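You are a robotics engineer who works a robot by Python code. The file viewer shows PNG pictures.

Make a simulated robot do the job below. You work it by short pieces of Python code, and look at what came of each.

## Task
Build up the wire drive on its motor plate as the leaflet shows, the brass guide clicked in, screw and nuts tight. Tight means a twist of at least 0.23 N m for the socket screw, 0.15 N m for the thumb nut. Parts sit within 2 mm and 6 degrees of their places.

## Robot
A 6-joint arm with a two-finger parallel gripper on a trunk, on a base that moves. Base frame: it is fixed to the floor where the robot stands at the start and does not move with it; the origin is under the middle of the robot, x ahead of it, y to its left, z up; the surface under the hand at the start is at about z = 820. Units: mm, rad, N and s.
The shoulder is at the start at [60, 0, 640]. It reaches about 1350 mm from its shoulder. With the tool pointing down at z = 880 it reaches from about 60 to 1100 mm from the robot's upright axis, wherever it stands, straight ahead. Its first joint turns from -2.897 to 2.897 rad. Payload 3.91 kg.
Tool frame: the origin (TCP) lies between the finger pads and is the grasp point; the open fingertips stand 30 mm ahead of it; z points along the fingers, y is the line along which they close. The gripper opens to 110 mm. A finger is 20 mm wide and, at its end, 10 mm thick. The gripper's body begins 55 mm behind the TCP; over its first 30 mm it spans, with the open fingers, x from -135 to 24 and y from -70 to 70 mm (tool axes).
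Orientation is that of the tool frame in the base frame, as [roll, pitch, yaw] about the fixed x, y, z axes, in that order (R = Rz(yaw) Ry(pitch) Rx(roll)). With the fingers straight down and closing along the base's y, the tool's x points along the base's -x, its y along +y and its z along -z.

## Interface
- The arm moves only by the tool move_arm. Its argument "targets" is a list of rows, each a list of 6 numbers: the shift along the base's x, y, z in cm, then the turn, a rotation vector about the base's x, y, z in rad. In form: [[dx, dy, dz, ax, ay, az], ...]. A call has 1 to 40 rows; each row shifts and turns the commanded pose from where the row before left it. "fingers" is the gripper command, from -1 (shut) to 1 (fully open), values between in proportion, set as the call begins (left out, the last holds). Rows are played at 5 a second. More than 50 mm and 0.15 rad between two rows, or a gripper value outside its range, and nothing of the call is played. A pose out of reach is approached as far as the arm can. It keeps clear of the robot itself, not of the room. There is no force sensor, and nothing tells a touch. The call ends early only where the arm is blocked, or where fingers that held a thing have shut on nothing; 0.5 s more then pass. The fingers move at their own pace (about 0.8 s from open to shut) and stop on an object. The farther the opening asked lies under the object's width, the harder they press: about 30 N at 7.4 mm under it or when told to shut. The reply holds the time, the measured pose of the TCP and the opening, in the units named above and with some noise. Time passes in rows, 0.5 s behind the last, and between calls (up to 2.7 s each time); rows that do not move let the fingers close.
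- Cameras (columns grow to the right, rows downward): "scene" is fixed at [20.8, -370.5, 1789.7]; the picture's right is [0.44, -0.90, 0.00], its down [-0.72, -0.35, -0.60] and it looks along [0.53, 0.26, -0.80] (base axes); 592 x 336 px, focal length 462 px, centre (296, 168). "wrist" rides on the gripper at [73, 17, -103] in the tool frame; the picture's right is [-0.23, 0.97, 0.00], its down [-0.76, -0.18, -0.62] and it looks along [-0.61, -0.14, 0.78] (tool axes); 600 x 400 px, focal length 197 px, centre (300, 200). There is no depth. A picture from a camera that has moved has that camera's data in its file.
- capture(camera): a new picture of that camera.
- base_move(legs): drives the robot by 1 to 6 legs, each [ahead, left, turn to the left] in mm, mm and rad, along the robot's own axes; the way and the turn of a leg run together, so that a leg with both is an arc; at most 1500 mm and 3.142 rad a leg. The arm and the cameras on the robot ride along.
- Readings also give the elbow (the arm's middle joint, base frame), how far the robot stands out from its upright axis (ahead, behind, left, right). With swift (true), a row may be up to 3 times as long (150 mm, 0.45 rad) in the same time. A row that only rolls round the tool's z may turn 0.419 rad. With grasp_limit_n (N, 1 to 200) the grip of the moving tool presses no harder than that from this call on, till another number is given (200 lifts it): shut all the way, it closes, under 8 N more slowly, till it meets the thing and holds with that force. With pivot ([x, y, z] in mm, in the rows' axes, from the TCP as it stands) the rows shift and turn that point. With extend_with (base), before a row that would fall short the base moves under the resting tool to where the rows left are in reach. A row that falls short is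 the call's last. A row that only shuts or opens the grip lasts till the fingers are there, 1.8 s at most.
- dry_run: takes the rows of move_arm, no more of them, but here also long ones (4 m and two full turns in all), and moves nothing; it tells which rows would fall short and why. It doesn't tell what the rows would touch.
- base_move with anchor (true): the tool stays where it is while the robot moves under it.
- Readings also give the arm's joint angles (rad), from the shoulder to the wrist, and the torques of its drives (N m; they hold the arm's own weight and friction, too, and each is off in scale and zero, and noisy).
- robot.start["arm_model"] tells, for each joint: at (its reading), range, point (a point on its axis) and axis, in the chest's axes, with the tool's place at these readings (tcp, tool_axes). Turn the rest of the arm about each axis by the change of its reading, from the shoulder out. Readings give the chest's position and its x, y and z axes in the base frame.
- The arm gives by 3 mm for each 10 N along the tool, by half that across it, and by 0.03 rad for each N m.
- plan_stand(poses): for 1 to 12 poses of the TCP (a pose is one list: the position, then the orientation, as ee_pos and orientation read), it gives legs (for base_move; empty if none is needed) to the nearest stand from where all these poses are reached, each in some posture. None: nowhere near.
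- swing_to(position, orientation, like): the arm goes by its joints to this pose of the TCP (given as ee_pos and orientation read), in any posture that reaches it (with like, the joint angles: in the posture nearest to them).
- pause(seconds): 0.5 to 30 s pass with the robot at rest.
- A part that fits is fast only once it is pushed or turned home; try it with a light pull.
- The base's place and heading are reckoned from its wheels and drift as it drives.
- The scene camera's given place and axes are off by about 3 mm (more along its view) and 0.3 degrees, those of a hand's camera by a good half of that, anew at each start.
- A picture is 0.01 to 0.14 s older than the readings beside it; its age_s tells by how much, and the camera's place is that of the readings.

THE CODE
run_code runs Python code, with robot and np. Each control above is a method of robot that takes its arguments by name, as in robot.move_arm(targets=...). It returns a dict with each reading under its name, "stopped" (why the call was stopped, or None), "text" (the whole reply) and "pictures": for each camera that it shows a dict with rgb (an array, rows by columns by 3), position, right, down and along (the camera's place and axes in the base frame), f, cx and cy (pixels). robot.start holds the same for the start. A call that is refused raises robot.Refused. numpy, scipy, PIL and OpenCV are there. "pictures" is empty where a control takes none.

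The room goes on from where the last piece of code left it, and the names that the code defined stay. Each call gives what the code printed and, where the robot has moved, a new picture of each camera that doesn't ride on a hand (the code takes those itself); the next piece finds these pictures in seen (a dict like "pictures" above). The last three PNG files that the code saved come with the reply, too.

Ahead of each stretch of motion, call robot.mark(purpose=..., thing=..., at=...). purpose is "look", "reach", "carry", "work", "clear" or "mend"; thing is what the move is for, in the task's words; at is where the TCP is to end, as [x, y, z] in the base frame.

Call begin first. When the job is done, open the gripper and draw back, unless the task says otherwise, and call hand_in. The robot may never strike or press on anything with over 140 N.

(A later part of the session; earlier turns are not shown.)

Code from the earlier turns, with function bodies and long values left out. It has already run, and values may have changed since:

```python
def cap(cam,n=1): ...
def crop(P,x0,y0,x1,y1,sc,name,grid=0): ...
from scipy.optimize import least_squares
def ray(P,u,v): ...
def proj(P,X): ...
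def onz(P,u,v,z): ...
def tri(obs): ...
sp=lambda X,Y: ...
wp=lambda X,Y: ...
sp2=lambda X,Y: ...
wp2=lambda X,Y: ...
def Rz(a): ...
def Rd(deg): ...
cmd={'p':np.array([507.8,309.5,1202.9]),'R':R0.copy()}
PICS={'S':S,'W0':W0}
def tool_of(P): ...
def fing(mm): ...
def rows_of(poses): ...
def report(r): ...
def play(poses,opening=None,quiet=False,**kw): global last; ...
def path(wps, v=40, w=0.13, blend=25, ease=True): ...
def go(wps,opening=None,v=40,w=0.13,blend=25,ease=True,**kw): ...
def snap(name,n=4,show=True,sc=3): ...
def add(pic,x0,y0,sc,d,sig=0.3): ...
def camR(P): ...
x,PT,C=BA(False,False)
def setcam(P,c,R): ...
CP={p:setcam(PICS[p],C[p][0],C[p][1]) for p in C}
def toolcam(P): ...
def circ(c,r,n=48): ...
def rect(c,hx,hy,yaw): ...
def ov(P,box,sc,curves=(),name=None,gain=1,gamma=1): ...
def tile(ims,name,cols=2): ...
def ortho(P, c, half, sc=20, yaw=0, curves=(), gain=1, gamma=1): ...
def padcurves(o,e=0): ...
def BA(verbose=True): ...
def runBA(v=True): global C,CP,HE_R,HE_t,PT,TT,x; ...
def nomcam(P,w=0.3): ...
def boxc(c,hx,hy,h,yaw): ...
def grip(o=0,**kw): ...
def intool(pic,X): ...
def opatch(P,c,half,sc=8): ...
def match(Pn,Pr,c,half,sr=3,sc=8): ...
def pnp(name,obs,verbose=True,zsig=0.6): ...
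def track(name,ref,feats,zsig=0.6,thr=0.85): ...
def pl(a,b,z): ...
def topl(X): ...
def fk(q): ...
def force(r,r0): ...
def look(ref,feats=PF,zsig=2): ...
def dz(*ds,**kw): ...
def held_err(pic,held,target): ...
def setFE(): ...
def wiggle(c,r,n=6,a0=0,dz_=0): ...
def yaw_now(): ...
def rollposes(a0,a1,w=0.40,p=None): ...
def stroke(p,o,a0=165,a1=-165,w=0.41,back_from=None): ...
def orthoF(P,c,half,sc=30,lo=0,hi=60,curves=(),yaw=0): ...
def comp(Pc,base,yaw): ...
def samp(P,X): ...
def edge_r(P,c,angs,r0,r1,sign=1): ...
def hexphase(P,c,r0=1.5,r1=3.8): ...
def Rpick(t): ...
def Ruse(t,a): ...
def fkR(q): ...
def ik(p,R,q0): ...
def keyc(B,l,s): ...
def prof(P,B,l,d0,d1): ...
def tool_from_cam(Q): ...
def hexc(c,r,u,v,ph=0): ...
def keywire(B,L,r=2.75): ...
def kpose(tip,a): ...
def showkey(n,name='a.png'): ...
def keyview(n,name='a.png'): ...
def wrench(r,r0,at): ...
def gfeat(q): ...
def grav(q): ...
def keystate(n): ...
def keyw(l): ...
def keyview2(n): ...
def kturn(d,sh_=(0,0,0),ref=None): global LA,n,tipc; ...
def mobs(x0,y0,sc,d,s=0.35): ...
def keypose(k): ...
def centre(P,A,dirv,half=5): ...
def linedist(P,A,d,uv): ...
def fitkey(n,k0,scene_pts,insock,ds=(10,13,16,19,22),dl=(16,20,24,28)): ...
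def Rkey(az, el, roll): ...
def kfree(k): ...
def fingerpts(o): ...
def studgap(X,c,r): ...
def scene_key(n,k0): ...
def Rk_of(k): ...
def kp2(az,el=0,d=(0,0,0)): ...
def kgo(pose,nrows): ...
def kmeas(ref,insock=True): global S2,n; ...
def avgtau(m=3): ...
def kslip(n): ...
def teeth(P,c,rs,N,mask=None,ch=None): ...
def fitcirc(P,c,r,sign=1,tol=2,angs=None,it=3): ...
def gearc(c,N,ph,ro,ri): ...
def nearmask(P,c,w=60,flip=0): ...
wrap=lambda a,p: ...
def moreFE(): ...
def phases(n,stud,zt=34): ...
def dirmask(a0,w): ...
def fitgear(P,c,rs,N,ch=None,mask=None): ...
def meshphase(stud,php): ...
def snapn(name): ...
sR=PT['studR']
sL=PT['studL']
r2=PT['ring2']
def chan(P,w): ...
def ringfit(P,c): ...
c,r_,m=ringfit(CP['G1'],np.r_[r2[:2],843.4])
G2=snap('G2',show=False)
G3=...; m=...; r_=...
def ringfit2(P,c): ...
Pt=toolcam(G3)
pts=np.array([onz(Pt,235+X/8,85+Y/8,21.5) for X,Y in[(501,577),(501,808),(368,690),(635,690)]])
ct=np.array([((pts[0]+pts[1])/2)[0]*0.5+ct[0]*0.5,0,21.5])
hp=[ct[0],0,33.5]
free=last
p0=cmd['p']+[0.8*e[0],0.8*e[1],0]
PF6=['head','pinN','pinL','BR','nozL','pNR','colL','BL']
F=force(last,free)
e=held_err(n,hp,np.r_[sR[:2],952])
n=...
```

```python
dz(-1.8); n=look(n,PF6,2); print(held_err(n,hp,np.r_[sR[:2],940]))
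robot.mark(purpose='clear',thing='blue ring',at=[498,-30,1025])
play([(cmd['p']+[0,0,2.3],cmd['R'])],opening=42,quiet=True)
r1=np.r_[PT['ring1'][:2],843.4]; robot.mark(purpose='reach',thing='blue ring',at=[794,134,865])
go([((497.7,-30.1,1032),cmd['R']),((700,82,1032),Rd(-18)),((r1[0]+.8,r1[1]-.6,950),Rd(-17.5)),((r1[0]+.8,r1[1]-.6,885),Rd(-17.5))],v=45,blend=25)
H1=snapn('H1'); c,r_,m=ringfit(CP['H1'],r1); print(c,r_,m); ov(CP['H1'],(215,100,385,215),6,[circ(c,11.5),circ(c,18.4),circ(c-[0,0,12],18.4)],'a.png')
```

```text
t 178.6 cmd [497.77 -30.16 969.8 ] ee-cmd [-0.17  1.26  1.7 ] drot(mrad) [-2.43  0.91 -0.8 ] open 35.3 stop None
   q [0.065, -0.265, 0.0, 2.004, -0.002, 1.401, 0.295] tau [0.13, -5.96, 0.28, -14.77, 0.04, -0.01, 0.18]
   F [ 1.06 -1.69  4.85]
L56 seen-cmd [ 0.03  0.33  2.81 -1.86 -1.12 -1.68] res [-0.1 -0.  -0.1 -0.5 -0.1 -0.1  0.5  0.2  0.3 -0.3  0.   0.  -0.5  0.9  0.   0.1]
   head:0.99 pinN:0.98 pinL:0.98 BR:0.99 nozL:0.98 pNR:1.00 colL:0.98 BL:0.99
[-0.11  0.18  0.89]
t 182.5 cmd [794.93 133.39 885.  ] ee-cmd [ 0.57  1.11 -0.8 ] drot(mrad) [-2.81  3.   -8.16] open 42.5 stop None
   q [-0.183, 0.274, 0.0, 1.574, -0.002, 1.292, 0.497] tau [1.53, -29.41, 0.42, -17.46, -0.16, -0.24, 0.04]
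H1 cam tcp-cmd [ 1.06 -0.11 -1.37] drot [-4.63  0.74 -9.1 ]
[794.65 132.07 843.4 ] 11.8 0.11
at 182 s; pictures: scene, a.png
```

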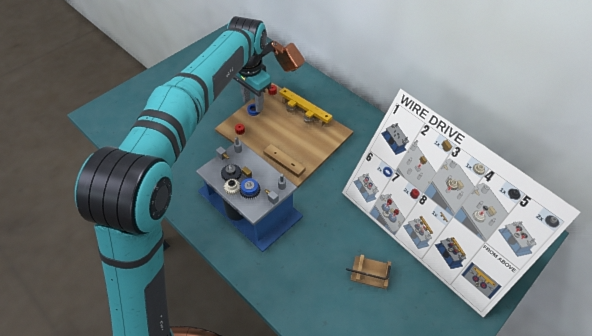

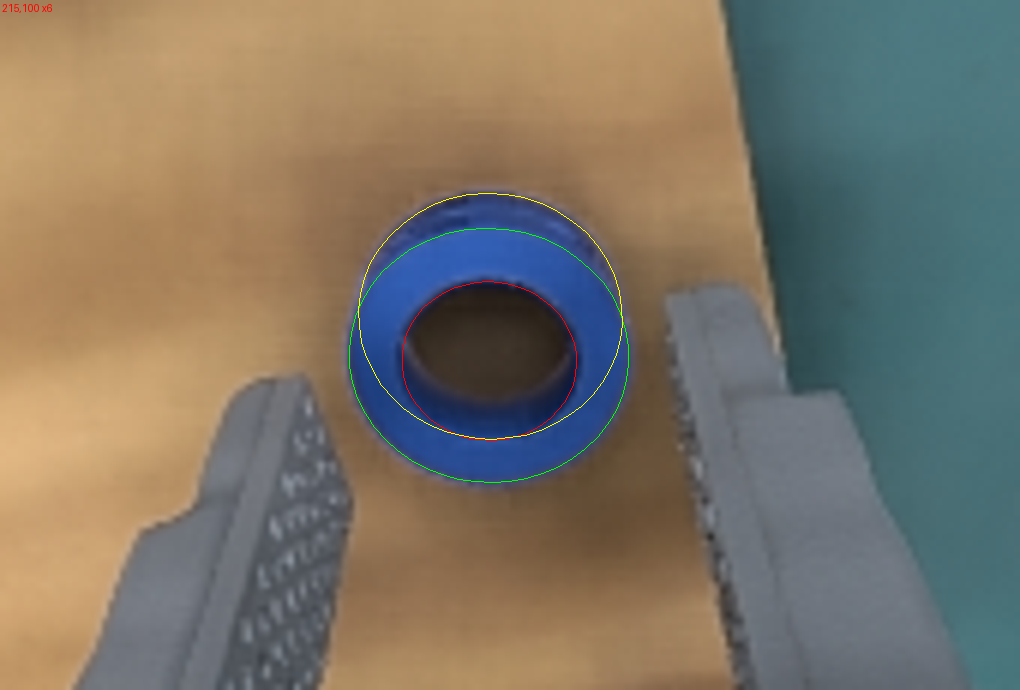

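```python
e=held_err('H1',[0,0,21.5],c); print(e); free=last
go([(cmd['p']+e*[0.9,0.9,1]+[0,0,0.2],cmd['R'])],opening=46,v=12); print('F',force(last,free))
H2=snap('H2',show=False); ct,r_,m=ringfit(toolcam(H2),[0,0,21.5]); print(ct,r_,m)
if np.abs(ct[:2]).max()<1.5 and m<0.25:
    grip(0); robot.mark(purpose='carry',thing='blue ring',at=[518,31,972])
    go([(cmd['p']+[0,0,60],Rd(-17.5)),((660,83,1032),Rd(-17.5)),((sL[0]+.4,sL[1]-.5,1032),Rd(-17.5)),((sL[0]+.4,sL[1]-.5,988),Rd(-17.5))],v=45,blend=28)
    H3=snapn('H3'); rf=ringfit2(toolcam(H3),[0,0,21.5]); print(rf,ringfit(toolcam(H3),[0,0,21.5]))
    hp=[1.0+((rf[4]-12.6)+(rf[5]+18.06))/2,0.05,33.5]
    PF7=['head','pinN','BR','nozL','nozR','pNR','pNL','colL','BL']
    track('H3','L51',PF7,0.8); print(hp,held_err('H3',hp,np.r_[sL[:2],951]))
    ov(CP['H3'],(195,105,355,225),8,[sL,circ(np.r_[sL[:2],951.3],11),PT['head'],sR],'b.png')
```

```text
[ -0.58  -1.23 -19.69]
t 183.7 cmd [794.4  132.28 865.51] ee-cmd [0.5  1.42 0.09] drot(mrad) [-1.21  1.44 -5.16] open 46.1 stop None
   q [-0.182, 0.279, 0.0, 1.604, -0.002, 1.257, 0.492] tau [0.58, -27.65, 0.8, -16.94, -0.26, -0.28, 0.2]
F [-0.27 -0.03  1.52]
H2 cam tcp-cmd [1.   1.16 0.16] drot [-2.89  0.62 -6.2 ]
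[ 0.07  0.3  21.5 ] 11.79 0.11
t 184.3 cmd [794.4  132.28 865.51] ee-cmd [ 0.7   1.62 -0.21] drot(mrad) [-2.51  3.95 -5.15] open 35.4 stop None
   q [-0.182, 0.279, 0.0, 1.602, -0.002, 1.258, 0.494] tau [0.33, -29.29, 0.74, -17.68, -0.39, -0.16, 0.14]
t 187.2 cmd [517.96  30.87 988.  ] ee-cmd [ 0.34  0.93 -0.7 ] drot(mrad) [-2.51  3.95 -5.15] open 35.5 stop None
   q [-0.07, -0.232, 0.0, 1.948, -0.002, 1.426, 0.382] tau [0.82, -8.66, 0.78, -17.48, -0.35, -0.25, 0.17]
H3 cam tcp-cmd [-0.67 -0.7   0.94] drot [-3.29  1.28 -4.97]
(array([ 0.5 ,  0.13, 21.5 ]), np.float64(11.16), array([-0.29, -0.11, 21.5 ]), np.float64(18.48), np.float64(11.679427993143271), np.float64(-18.787632060813817)) (array([ 0.  ,  0.01, 21.5 ]), np.float64(11.45), np.float64(0.12))
H3 seen-cmd [ 0.07 -0.13  0.75 -2.1   0.55 -4.6 ] res [ 0.4  0.3 -1.  -0.9 -0.5 -0.1  0.4 -0.3  0.2  0.4  0.1  0.4  0.5  0.2]
   head:0.97 pinN:0.95 BR:0.99 nozL:0.73 nozR:0.98 pNR:1.00 pNL:0.98 colL:0.00 BL:0.97
[np.float64(0.17589796616472686), 0.05, 33.5] [-0.3   0.6  -4.25]
at 187 s; pictures: scene, b.png
```

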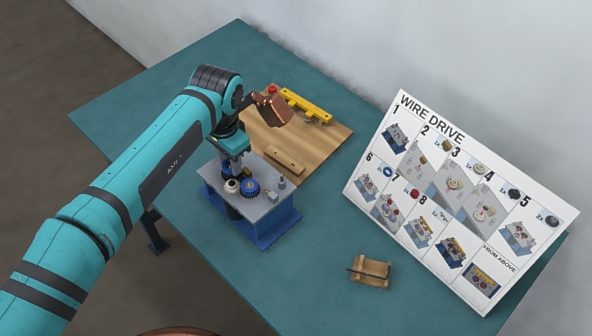

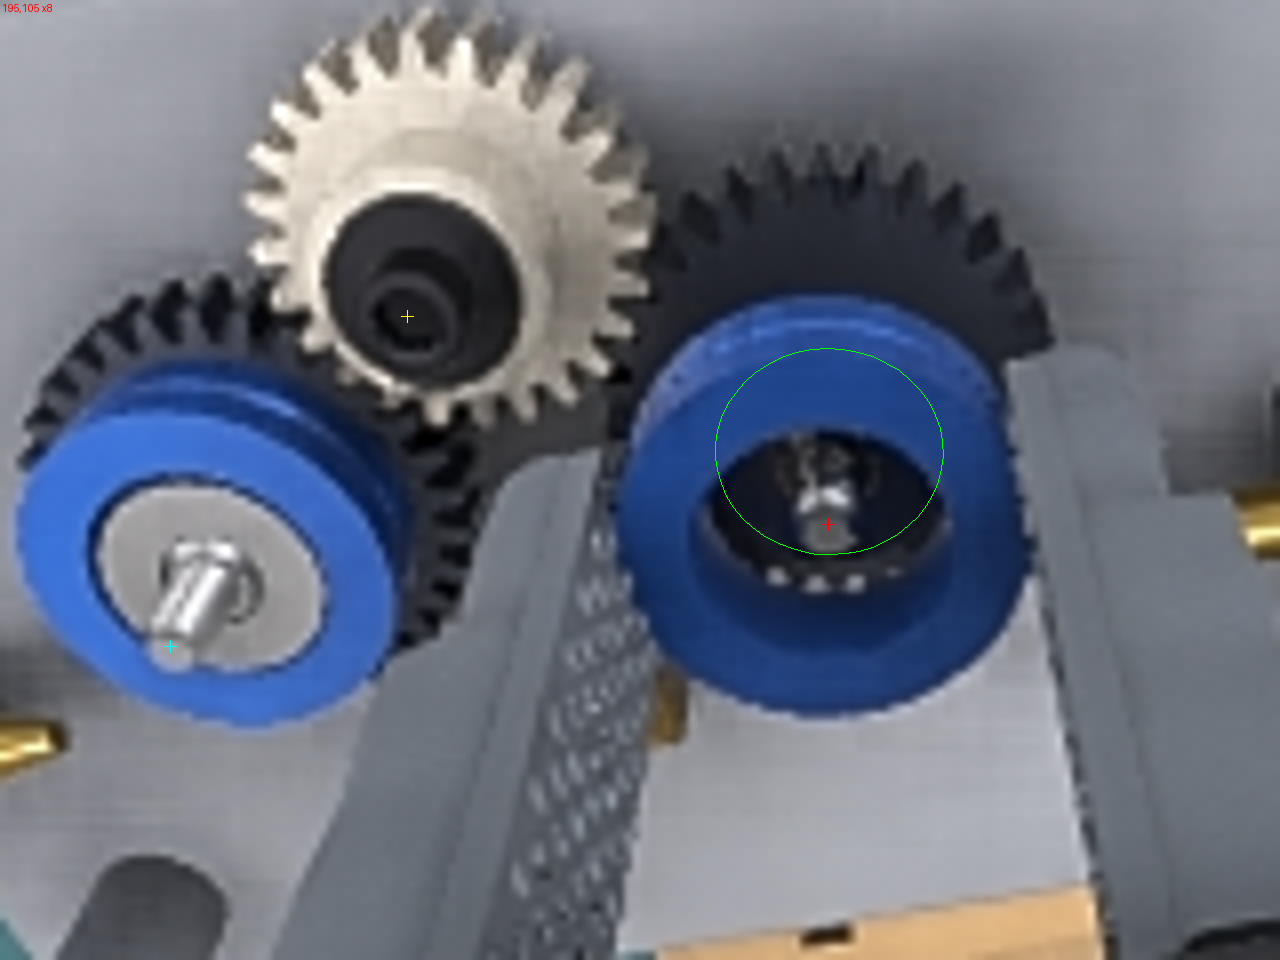

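```python
free=last
robot.mark(purpose='carry',thing='blue ring',at=[518,31.4,973])
p=cmd['p'].copy()
play([(p+[0.05,0.45,-2.5],cmd['R']),(p+[0.05,0.45,-5],cmd['R']),(p+[0.05,0.45,-7.5],cmd['R'])]); print(force(last,free))
n=look('H3',PF7,2); print(n,TT[n][0],held_err(n,hp,[*PT['sL'][:2],951]))
ov(CP[n],(200,60,420,260),4,name='a.png')
```

```text
t 188.1 cmd [518.01  31.32 980.5 ] ee-cmd [1.19 2.08 0.1 ] drot(mrad) [-0.61  3.34 -5.16] open 35.5 stop None
   q [-0.072, -0.23, 0.0, 1.96, -0.002, 1.412, 0.382] tau [0.49, -8.94, 0.52, -17.35, -0.32, -0.24, 0.1]
[ 0.09 -0.18  0.08]
L57 seen-cmd [ 0.26 -0.28  1.23 -1.21  0.   -4.85] res [-0.1 -0.2  0.6  0.2  0.3 -0.  -2.9  0.1 -0.1 -0.1 -0.1 -0.3  0.2 -0.3  0.7  1.1]
   head:0.98 pinN:0.96 BR:0.99 nozL:0.91 nozR:0.98 pNR:1.00 pNL:0.99 colL:0.00 BL:0.88
Traceback (most recent call last):
  File "code109", line 5, in <module>
    n=look('H3',PF7,2); print(n,TT[n][0],held_err(n,hp,[*PT['sL'][:2],951]))
                                                         ~~^^^^^^
KeyError: 'sL'
at 188 s; pictures: scene
```

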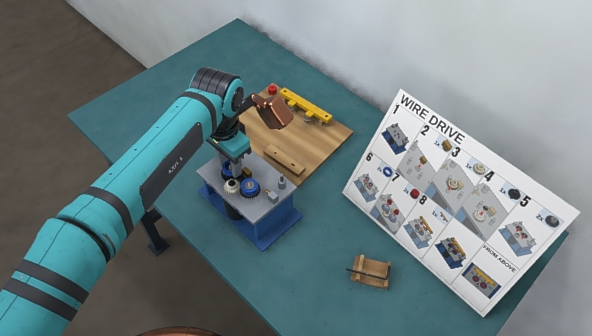

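```python
print(PT.keys()); print(sL,sR)
print(TT['L57'][0],held_err('L57',hp,[*sL[:2],951]))
ov(CP['L57'],(200,60,420,260),4,name='a.png')
```

```text
dict_keys(['BL_fi', 'BL_fo', 'BL_no', 'BR_fi', 'BR_fo', 'BR_no', 'bFL', 'bFR', 'bNL', 'bNR', 'flange', 'gear1', 'gear2', 'guide', 'guide2', 'head', 'kNL', 'kNR', 'nut1', 'nut2', 'pFL', 'pFR', 'pNL', 'pNR', 'pinion', 'postL', 'postR', 'ring1', 'ring2', 'shaft', 'slot', 'studL', 'studR', 'yelL', 'yelR'])
[517.56  31.37 964.31] [496.88 -29.4  964.36]
[518.26  31.04 981.73] [-0.55  0.27  2.77]
at 188 s; pictures: a.png
```

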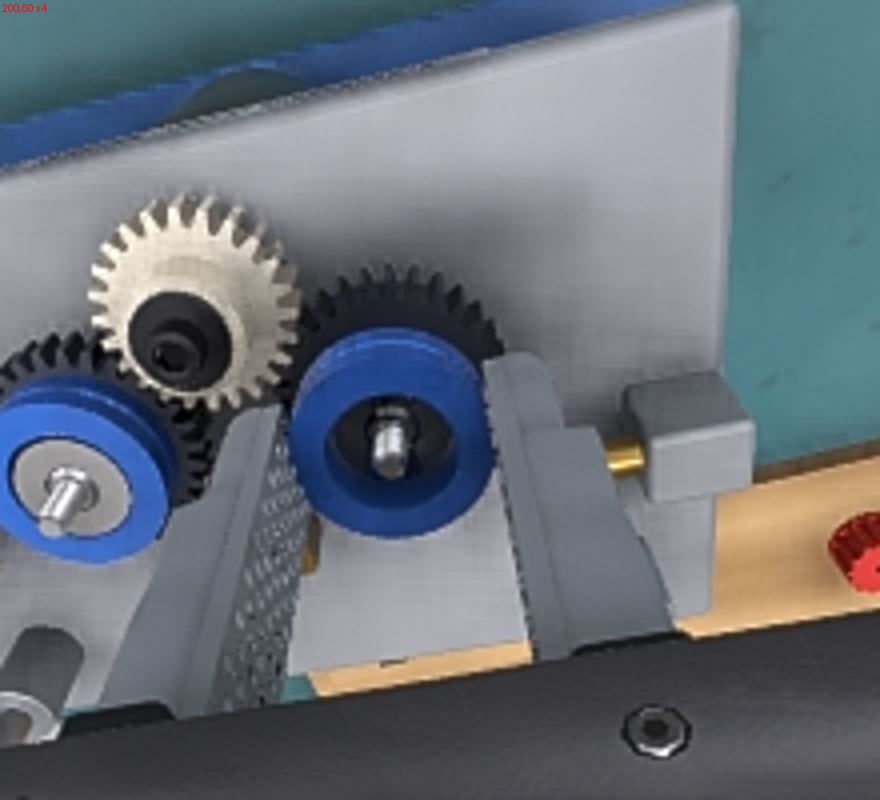

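```python
p=cmd['p'].copy()
play([(p+[-0.2,0.1,-3],cmd['R']),(p+[-0.2,0.1,-6.5],cmd['R']),(p+[-0.2,0.1,-9],cmd['R']),(p+[-0.2,0.1,-10.7],cmd['R'])]); print(force(last,free))
n=look('H3',PF7,2); print(n,TT[n][0],held_err(n,hp,[*sL[:2],951]))
ov(CP[n],(200,60,420,260),4,name='a.png')
```

```text
t 189.1 cmd [517.81  31.42 969.8 ] ee-cmd [0.39 0.78 3.1 ] drot(mrad) [-2.51  3.95 -5.15] open 35.5 stop None
   q [-0.073, -0.229, 0.0, 1.974, -0.002, 1.398, 0.384] tau [0.96, -6.21, 0.62, -15.69, -0.08, -0.64, 0.01]
[-1.56 -1.11  4.16]
L58 seen-cmd [ 0.25  0.22  3.27 -1.3   1.01 -4.64] res [-0.1  0.6  0.7 -0.5  0.4  0.3 -3.6 -0.  -0.3  0.1  0.1  0.3  0.8 -0.5]
   head:0.96 pinN:0.97 BR:0.98 nozL:0.89 nozR:0.97 pNR:0.99 pNL:0.99 colL:0.00 BL:0.76
L58 [518.05  31.65 973.07] [-0.31 -0.33 11.43]
at 189 s; pictures: scene, a.png
```

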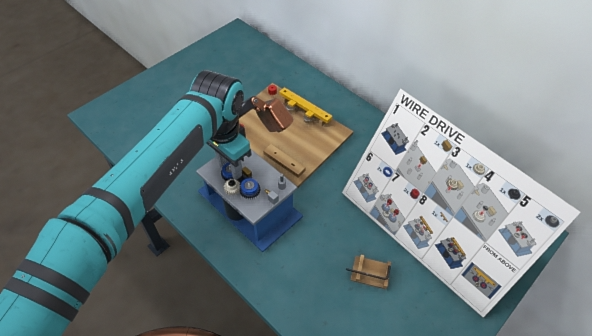

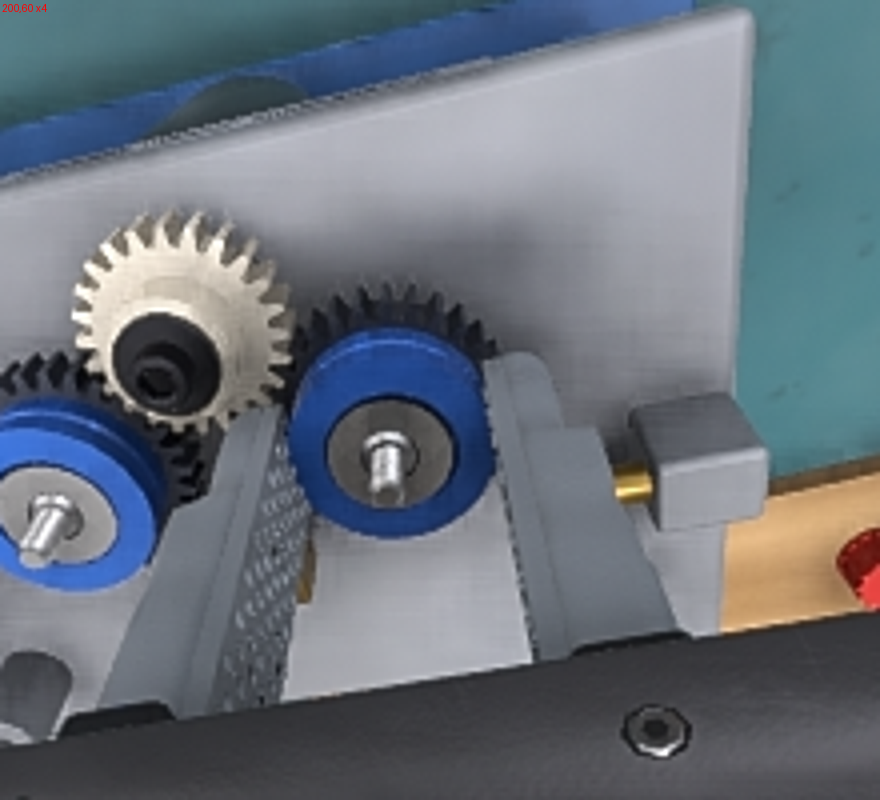

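```python
robot.mark(purpose='clear',thing='blue ring',at=[518,31.4,1030])
p=cmd['p'].copy()
play([(p+[0,0,2.3],cmd['R'])],opening=42,quiet=True)
go([([p[0],p[1],1030],cmd['R'])])
snapn('N0')
S=setcam(cap('scene',8),*C['S']); PICS['S_N0']=S
ov(CP['N0'],(100,0,600,300),3,name='a.png')
ov(S,(340,140,540,320),7,name='b.png')
ov(S,(190,70,350,230),7,name='c.png')
```

```text
t 191.1 cmd [ 517.81   31.42 1030.  ] ee-cmd [-1.21 -0.02  0.  ] drot(mrad) [ 2.51 -3.95 -6.15] open 42.3 stop None
   q [-0.07, -0.236, 0.0, 1.874, 0.002, 1.497, 0.382] tau [1.53, -7.41, 0.71, -17.31, -0.16, -0.2, 0.1]
N0 cam tcp-cmd [0.01 0.05 0.01] drot [ 1.86 -5.94 -5.42]
at 191 s; pictures: scene, a.png, b.png, c.png
```

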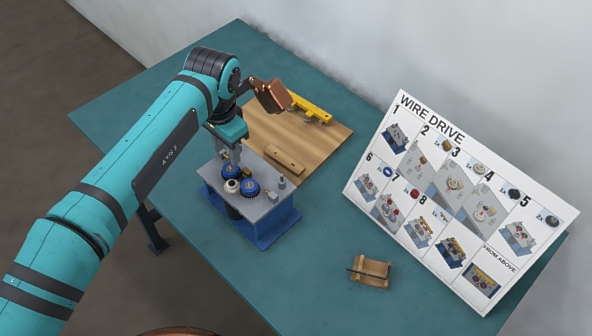

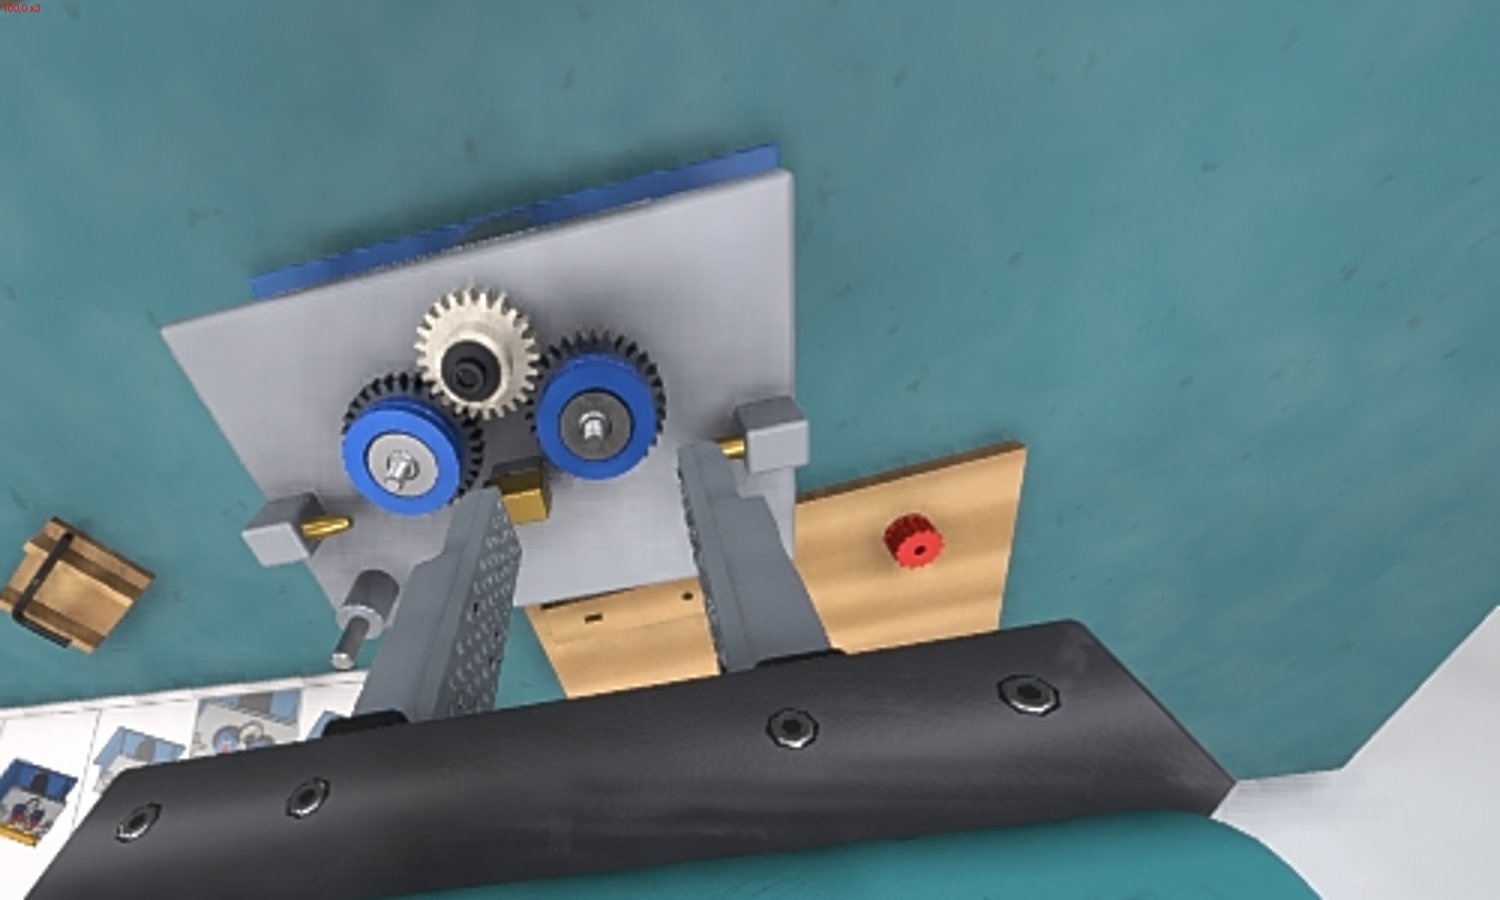

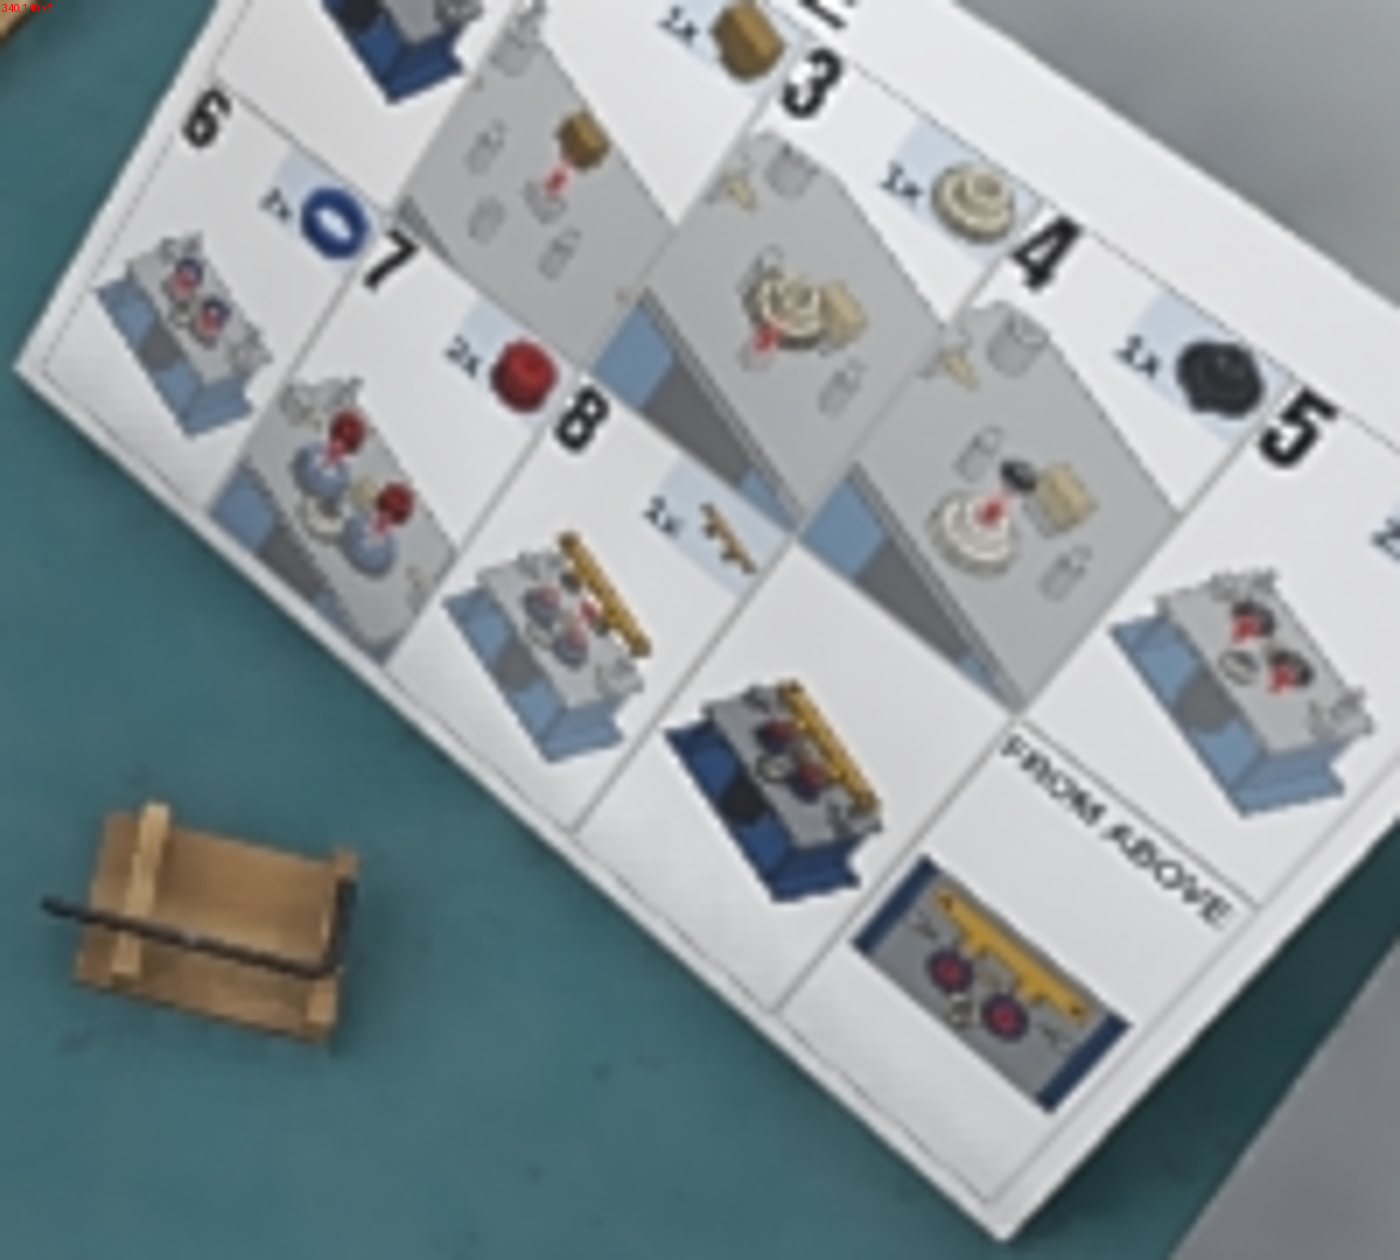

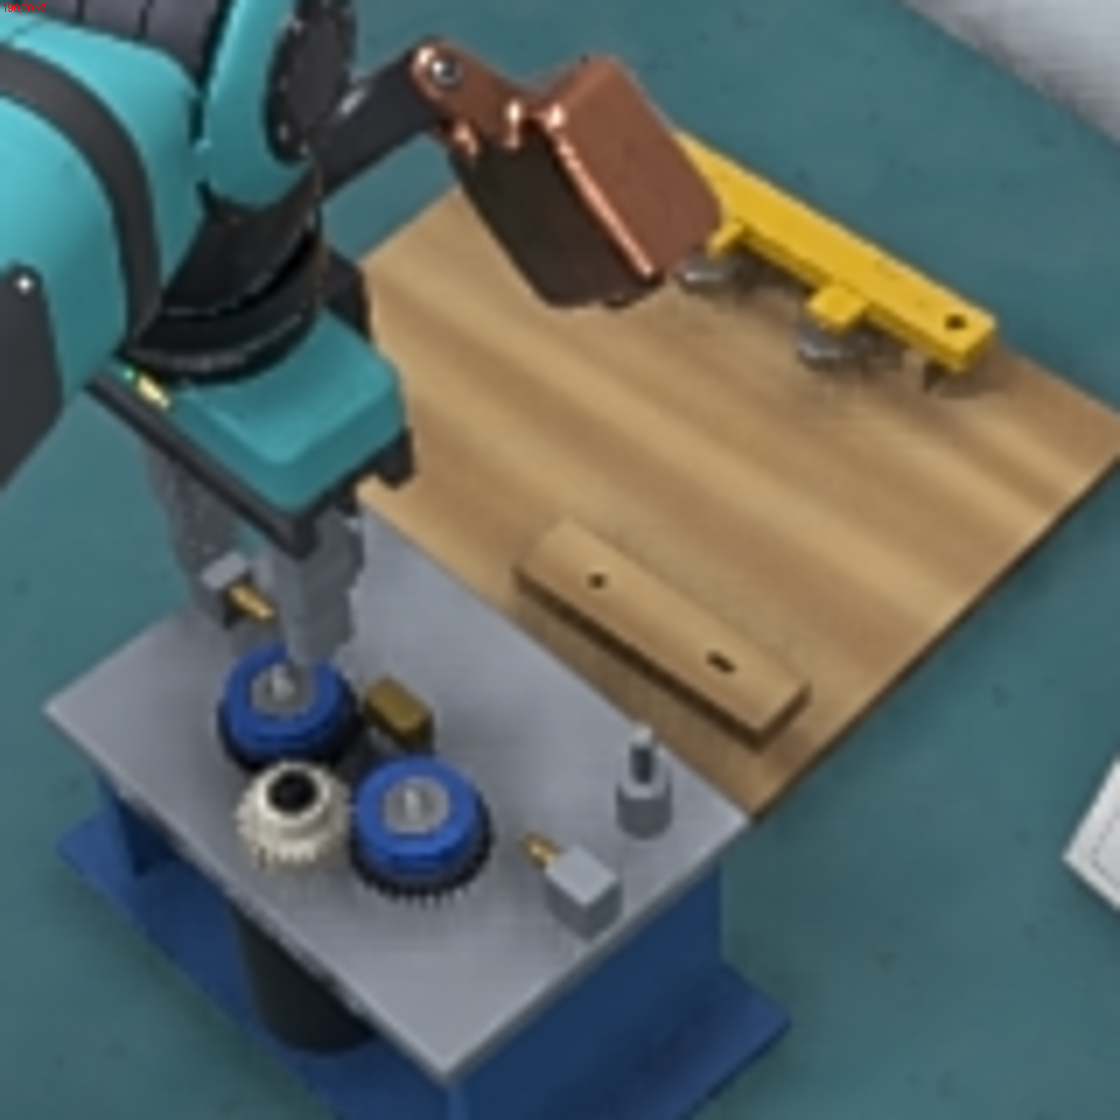

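```python
print(PT['nut1'],PT['nut2'])
print([(k,np.round(PICS[k]['cmd'][0])) for k in PICS if 'cmd' in PICS[k] and PICS[k]['cmd'][0][0]>600])
P=CP['N0']; u=proj(P,np.atleast_2d(PT['nut1']))[0]
ov(P,(u[0]-25,u[1]-25,u[0]+25,u[1]+25),16,[circ(PT['nut1'],13.5),circ([*PT['nut1'][:2],831.4],13.5),PT['nut1']],name='a.png')
```

```text
[711.34 131.13 850.23] [886.23 121.61 850.23]
[('A4', array([651., -54., 946.])), ('A5', array([660., -55., 882.])), ('A6', array([660., -55., 882.])), ('B1', array([ 790., -101.,  975.])), ('B2', array([ 832., -116.,  910.])), ('B3', array([ 832., -118.,  875.])), ('C1', array([676.,   3., 893.])), ('C2', array([675.,   2., 880.])), ('C3', array([675.,   2., 880.])), ('E1', array([729.,   0., 905.])), ('E2', array([772., -45., 891.])), ('E3', array([772., -46., 876.])), ('F1', array([747.,  63., 893.])), ('F2', array([747.,  62., 876.])), ('G1', array([738., -85., 885.])), ('G2', array([739., -85., 865.])), ('H1', array([795., 133., 885.])), ('H2', array([794., 132., 866.]))]
at 191 s; pictures: a.png
```

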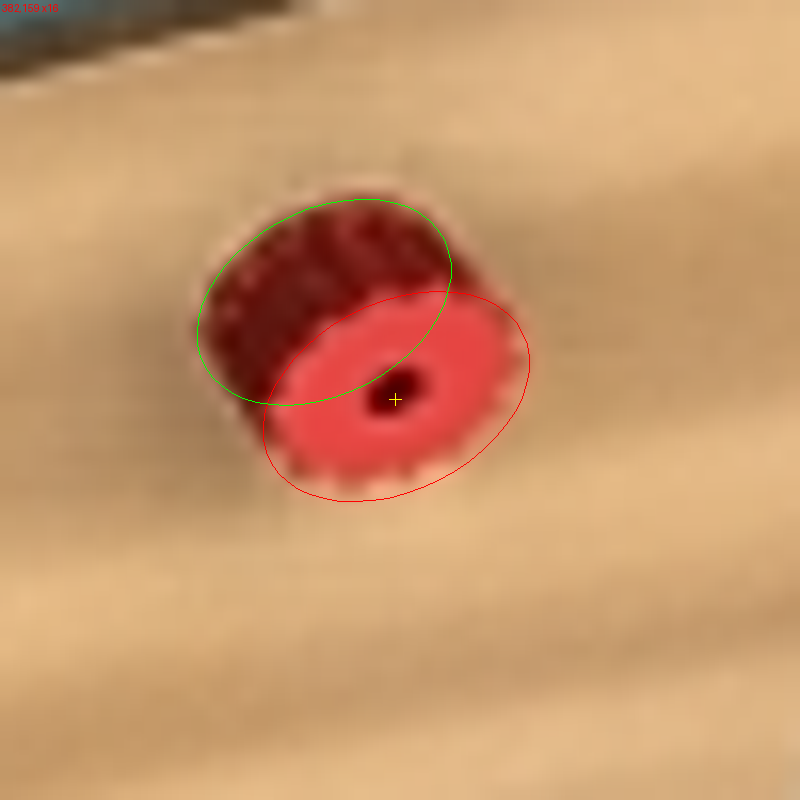

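```python
ims=[]
for k in ['H1','H2','F1','F2','C1','E1']:
    P=CP[k] if k in CP else nomcam(PICS[k]); u=proj(P,np.atleast_2d(PT['nut1']-[0,0,9]))[0]; print(k,u,np.degrees(np.arctan2(-P['cmd'][1][1,0],-P['cmd'][1][0,0])))
    try: ims.append(ov(P,(u[0]-35,u[1]-35,u[0]+35,u[1]+35),7,[PT['nut1']]))
    except Exception as e: print(e)
tile(ims,'a.png',3)
```

```text
H1 [219.7   46.76] -17.5
H2 [209.44  47.33] -17.5
F1 [351.21  48.67] -24.208988374927927
F2 [357.43  48.14] -24.208988374927927
C1 [430.59 192.6 ] 15.000000000000002
E1 [459.89  18.43] -19.0
at 191 s; pictures: a.png
```

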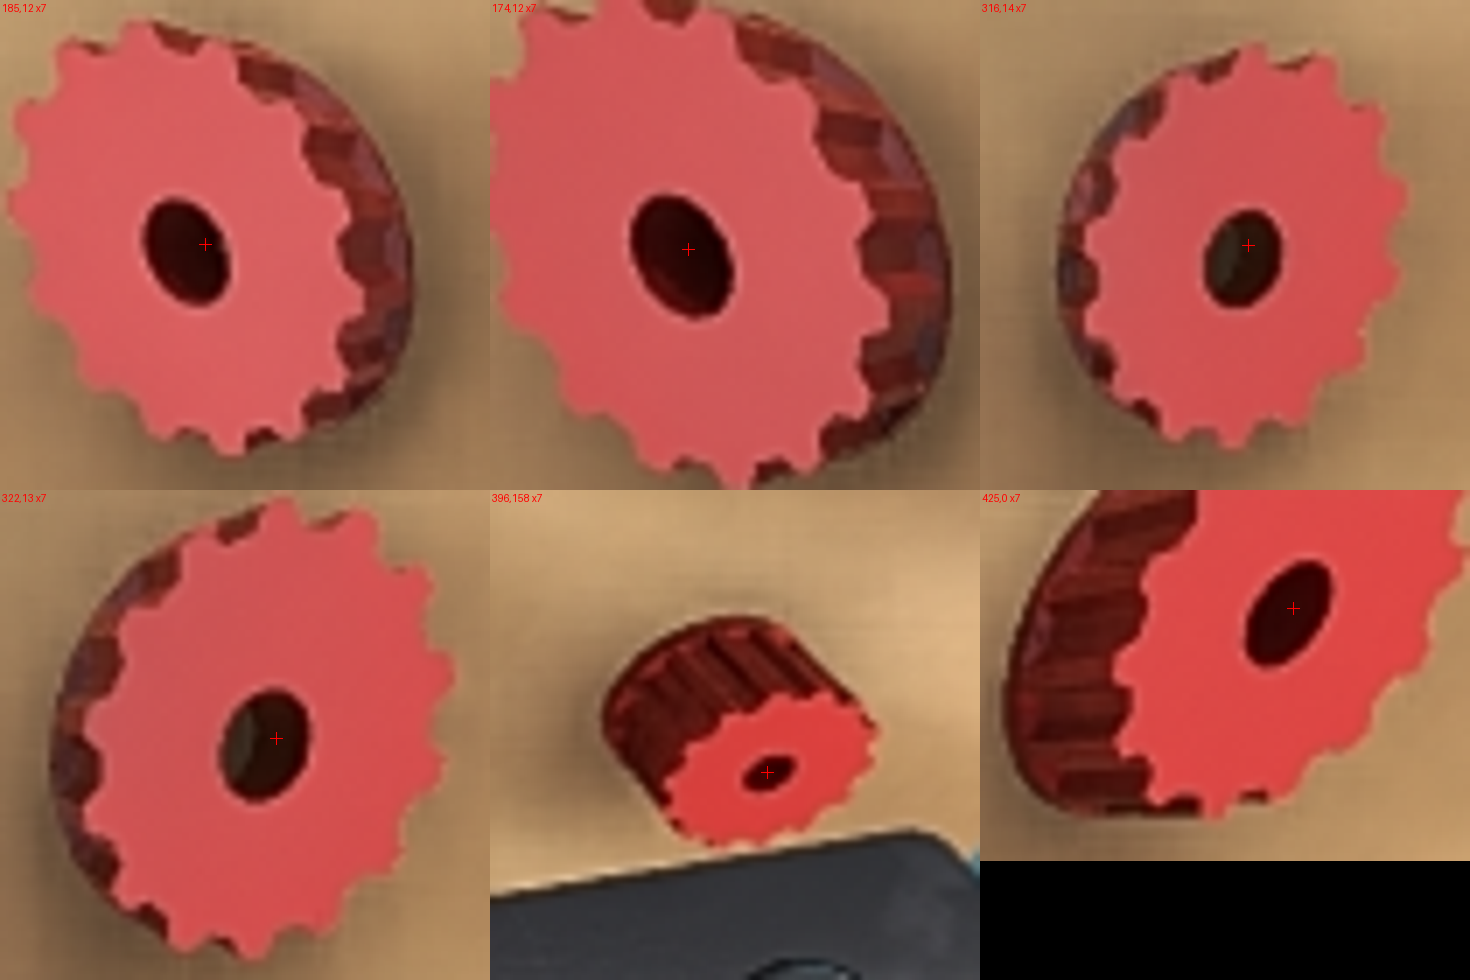

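```python
obs=[]
for k in ['H1','H2','F1','F2','C1','E1','N0']:
    P=CP[k] if k in CP else nomcam(PICS[k])
    c,r,m=fitcirc(chan(P,[1,0,0]),PT['nut1'],2.8,1,2.2); print(k,c,r,m); obs.append((P,*proj(P,c[None])[0]))
def f(X): return np.concatenate([proj(P,X[None])[0]-[u,v] for P,u,v in obs])
s=least_squares(f,PT['nut1']); print(s.x,s.fun)
def ribs(P,c,r0=10.5,r1=14.5):
    A=np.arange(0,360,1.5); rr=edge_r(chan(P,[1,-0.9,0.5]),np.array(c,float),A,r0,r1,-1); return A,rr
for k in ['H1','F1','F2']:
    P=CP[k] if k in CP else nomcam(PICS[k]); c,r,m=fitcirc(chan(P,[1,0,0]),s.x,2.8,1,2.2)
    A,rr=ribs(P,c); 
    for n in (15,16,17,18):
        z=np.sum((rr-rr.mean())*np.exp(1j*n*np.radians(A)))/len(A); print(k,n,abs(z),np.degrees(np.angle(z))/n)
    print(np.percentile(rr,[5,25,50,75,95]))
```

```text
H1 [711.   129.51 850.23] 3.22 0.04
H2 [711.44 130.38 850.23] 3.24 0.03
F1 [711.95 130.27 850.23] 3.22 0.04
F2 [711.28 130.24 850.23] 3.22 0.03
C1 [711.54 131.39 850.23] 3.02 0.08
E1 [711.56 130.73 850.23] 3.19 0.04
N0 [710.31 131.25 850.23] 2.72 0.11
[711.38 130.26 850.93] [ 1.06 -0.13 -0.88  0.05 -0.22 -0.94  0.45  0.21 -0.72  0.3  -0.14  0.11 -0.29  0.92]
H1 15 0.029775706585173166 -4.8524576524700676
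H1 16 0.022081250030573166 4.55407254247376
H1 17 0.015506803452850257 -6.933387492351185
H1 18 0.014509518260271866 -0.845656961194856
[11.7  11.81 12.3  13.05 13.28]
F1 15 0.009539048814462776 -7.442549444365927
F1 16 0.0180723637113376 1.7839444109801095
F1 17 0.024083291654279675 7.560795765519371
F1 18 0.012706948699584553 -9.343792219470824
[11.71 11.83 12.32 13.06 13.28]
F2 15 0.016996729220312843 1.4655352544211226
F2 16 0.006176257262868872 6.958305919396825
F2 17 0.008447456716129457 -3.310115660636303
F2 18 0.011518095098305993 -7.0140849601168265
[11.66 11.79 12.31 13.08 13.27]
at 191 s; pictures: none, as the robot has not moved
```

```python
n1=np.array([711.4,130.3,850.8])
for k in ['H1','F1','F2']:
    P=CP[k] if k in CP else nomcam(PICS[k]); c,r,m=fitcirc(chan(P,[1,0,0]),n1,3.2,1,2.2)
    A,rr=ribs(P,c); 
    for n in (12,13,14):
        z=np.sum((rr-rr.mean())*np.exp(1j*n*np.radians(A)))/len(A); print(k,n,abs(z),np.degrees(np.angle(z))/n)
ims=[]
for k in ['H1','C1','E1']:
    P=CP[k] if k in CP else nomcam(PICS[k]); c,r,m=fitcirc(chan(P,[1,0,0]),n1,3.2,1,2.2); u=proj(P,np.atleast_2d(c-[0,0,9]))[0]
    ims.append(ov(P,(u[0]-35,u[1]-35,u[0]+35,u[1]+35),10,[circ(c,13.2),circ([*c[:2],831.4],13.5)],gamma=0.7))
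tile(ims,'a.png',2)
```

```text
H1 12 0.005390700195765667 0.5637884270920678
H1 13 0.024507830925131802 -9.20915728198371
H1 14 0.41250225484630765 -5.118501258725216
F1 12 0.010098860729398319 -3.8699778220417156
F1 13 0.018402668744958134 3.953627064565446
F1 14 0.40568072755890466 -5.242444305213487
F2 12 0.009006321113240526 6.002388171329539
F2 13 0.031619483360985676 3.889138064693344
F2 14 0.41960199551198724 -5.201418404993604
at 191 s; pictures: a.png
```

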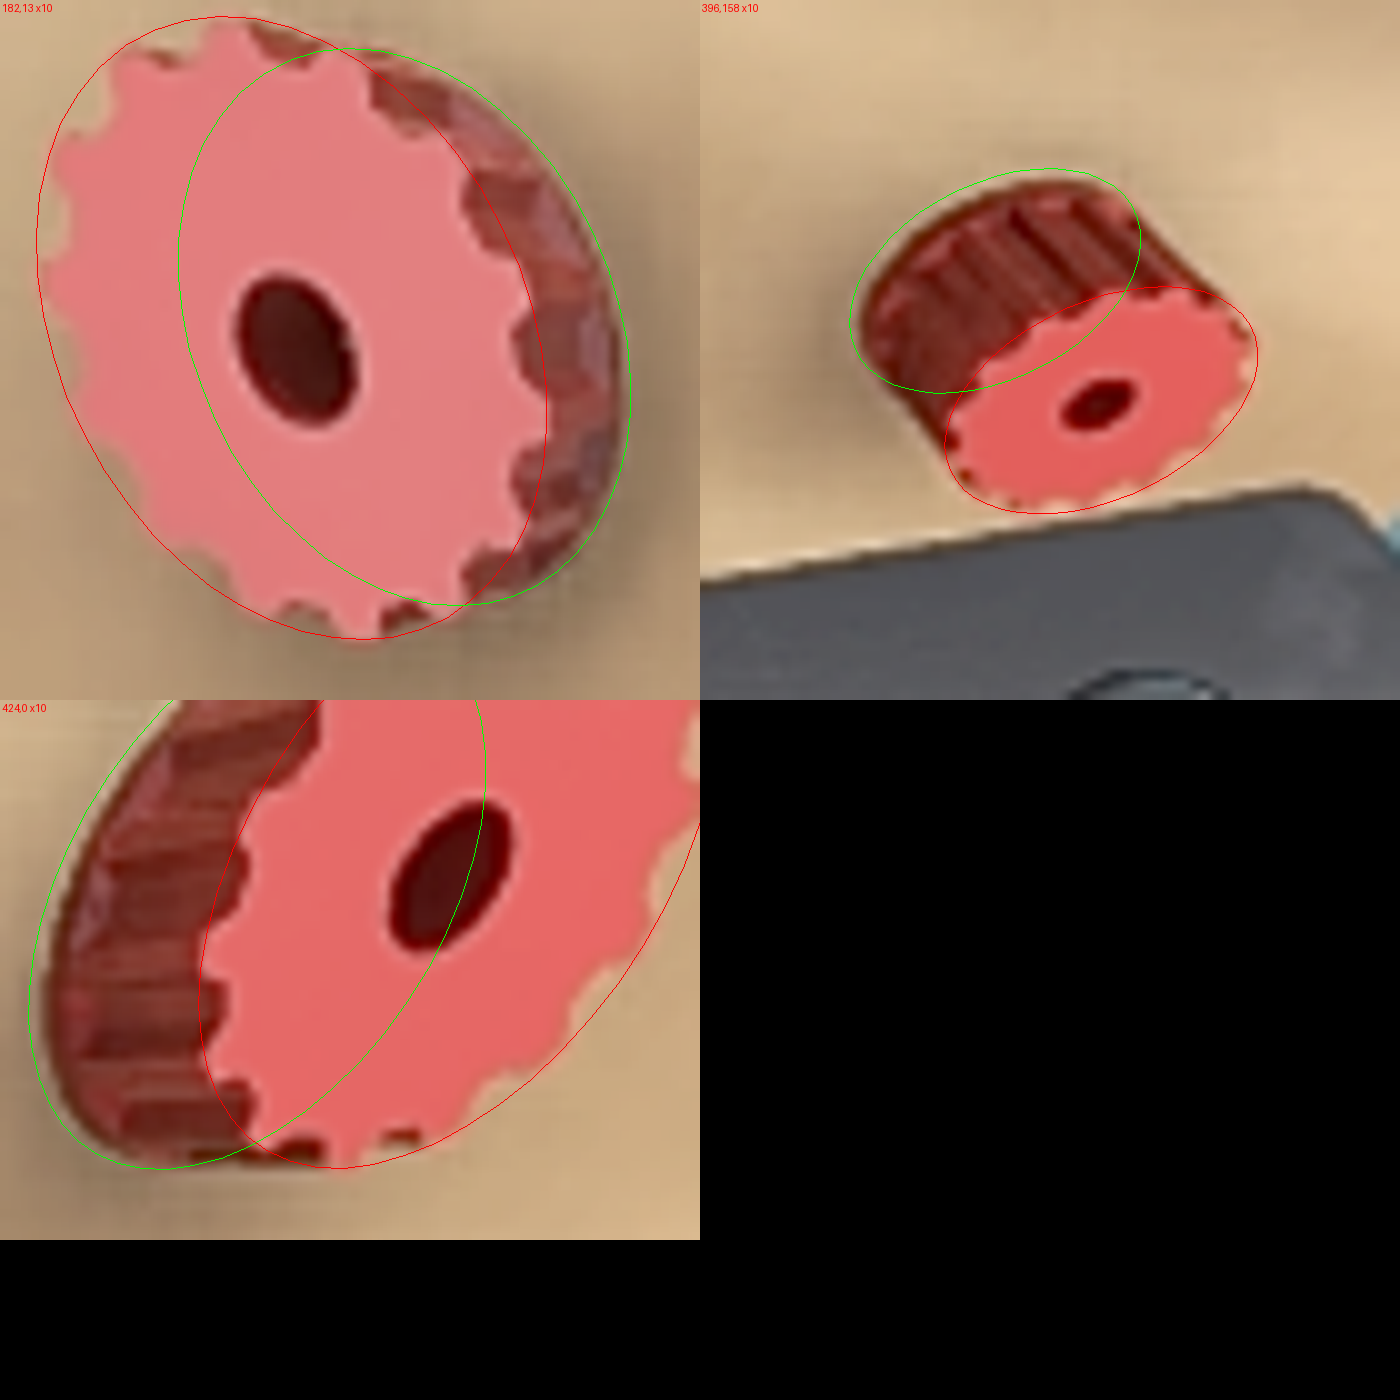

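```python
robot.mark(purpose='reach',thing='thumb nut',at=[711.4,130.3,867])
go([([700,123,1030],Rd(45)),([711.4,130,960],Rd(68)),([711.4,130,888],Rd(71.9))],opening=40,w=0.14,blend=45)
snapn('N1'); P=CP['N1']
n1=np.array([711.4,130.3,851.2])
c,r,m=fitcirc(chan(P,[1,0,0]),n1,3.2,1,2.4); print(c,r,m,intool('N1',c))
A,rr=ribs(P,c); z=np.sum((rr-rr.mean())*np.exp(14j*np.radians(A)))/len(A); print(abs(z),np.degrees(np.angle(z))/14)
ov(P,(200,60,420,260),4,[circ(c,13.1),circ(c,3.2),circ([*c[:2],831.4],13)],name='a.png')
```

```text
t 194.5 cmd [711.4 130.  888. ] ee-cmd [ 0.5 -0.2  0. ] drot(mrad) [-4.94  1.   -3.3 ] open 39.3 stop None
   q [-0.201, 0.136, 0.0, 1.751, -0.003, 1.255, -1.051] tau [-0.16, -22.33, 0.39, -17.61, 0.14, -0.17, 0.16]
N1 cam tcp-cmd [-1.27  1.91 -0.13] drot [-2.5   1.75 -1.05]
[711.03 130.38 851.2 ] 3.09 0.05 [ 0.12 -0.09 36.76]
0.12611494688325206 -4.151411776728787
at 195 s; pictures: scene, a.png
```

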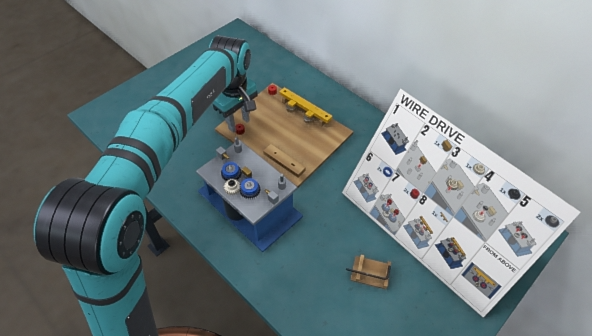

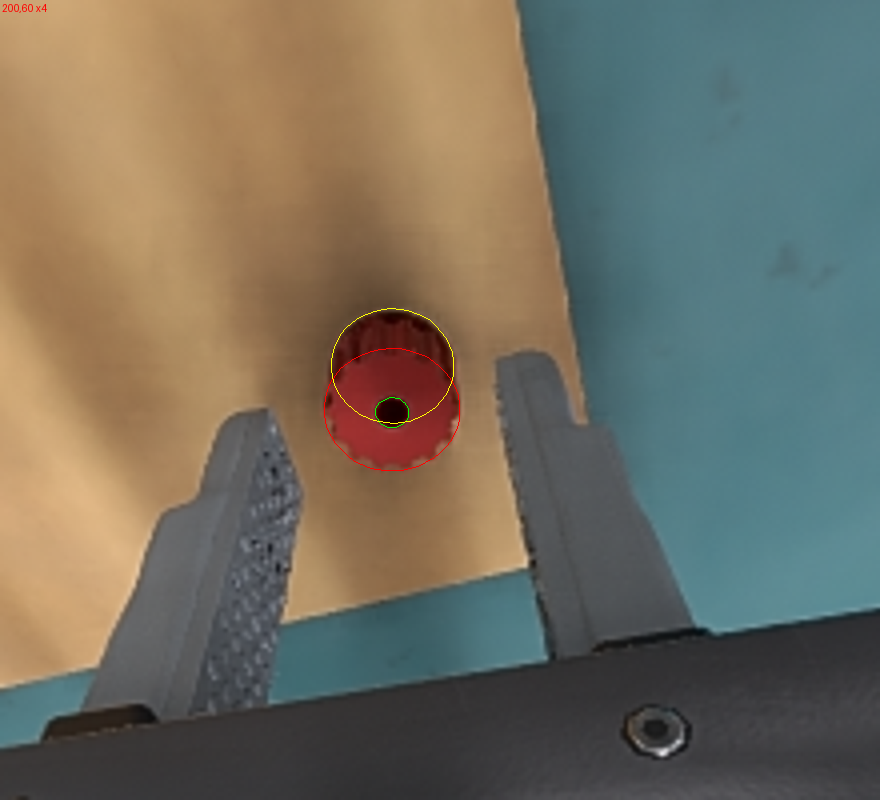

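```python
go([([711.4,130,866.5],Rd(71.9))],opening=33)
snapn('N2'); P=CP['N2']
c,r,m=fitcirc(chan(P,[1,0,0]),n1,3.2,1,2.4); print(c,r,m,intool('N2',c))
if np.linalg.norm(intool('N2',c)[:2])<0.8:
    grip(0)
    snapn('N3'); P=CP['N3']
    c,r,m=fitcirc(chan(P,[1,0,0]),n1,3.2,1,2.4); print(c,r,m,intool('N3',c))
ov(P,(240,110,360,220),8,[circ(c,13.1),circ(c,3.2),circ([*c[:2],831.4],13)],name='a.png',gamma=0.8)
```

```text
t 195.3 cmd [711.4 130.  866.5] ee-cmd [ 0.7  0.8 -1.3] drot(mrad) [-6.46  2.75 -3.3 ] open 33.3 stop None
   q [-0.201, 0.147, 0.0, 1.778, -0.003, 1.216, -1.049] tau [0.78, -23.34, 0.92, -16.62, 0.04, -0.21, 0.06]
N2 cam tcp-cmd [-0.88  1.69 -0.73] drot [-3.6   2.5  -3.68]
[710.82 130.32 851.2 ] 3.15 0.04 [ 0.24  0.23 15.08]
t 196.0 cmd [711.4 130.  866.5] ee-cmd [ 0.3  0.7 -0.9] drot(mrad) [-1.12 -3.41 -3.3 ] open 23.7 stop None
   q [-0.201, 0.143, 0.0, 1.782, -0.002, 1.21, -1.051] tau [0.75, -23.3, 0.58, -16.86, 0.07, -0.32, 0.17]
N3 cam tcp-cmd [-0.14  2.5  -1.23] drot [ 0.32 -3.87 -3.49]
[711.08 130.28 851.2 ] 3.12 0.04 [ 0.55  0.15 14.93]
at 196 s; pictures: scene, a.png
```

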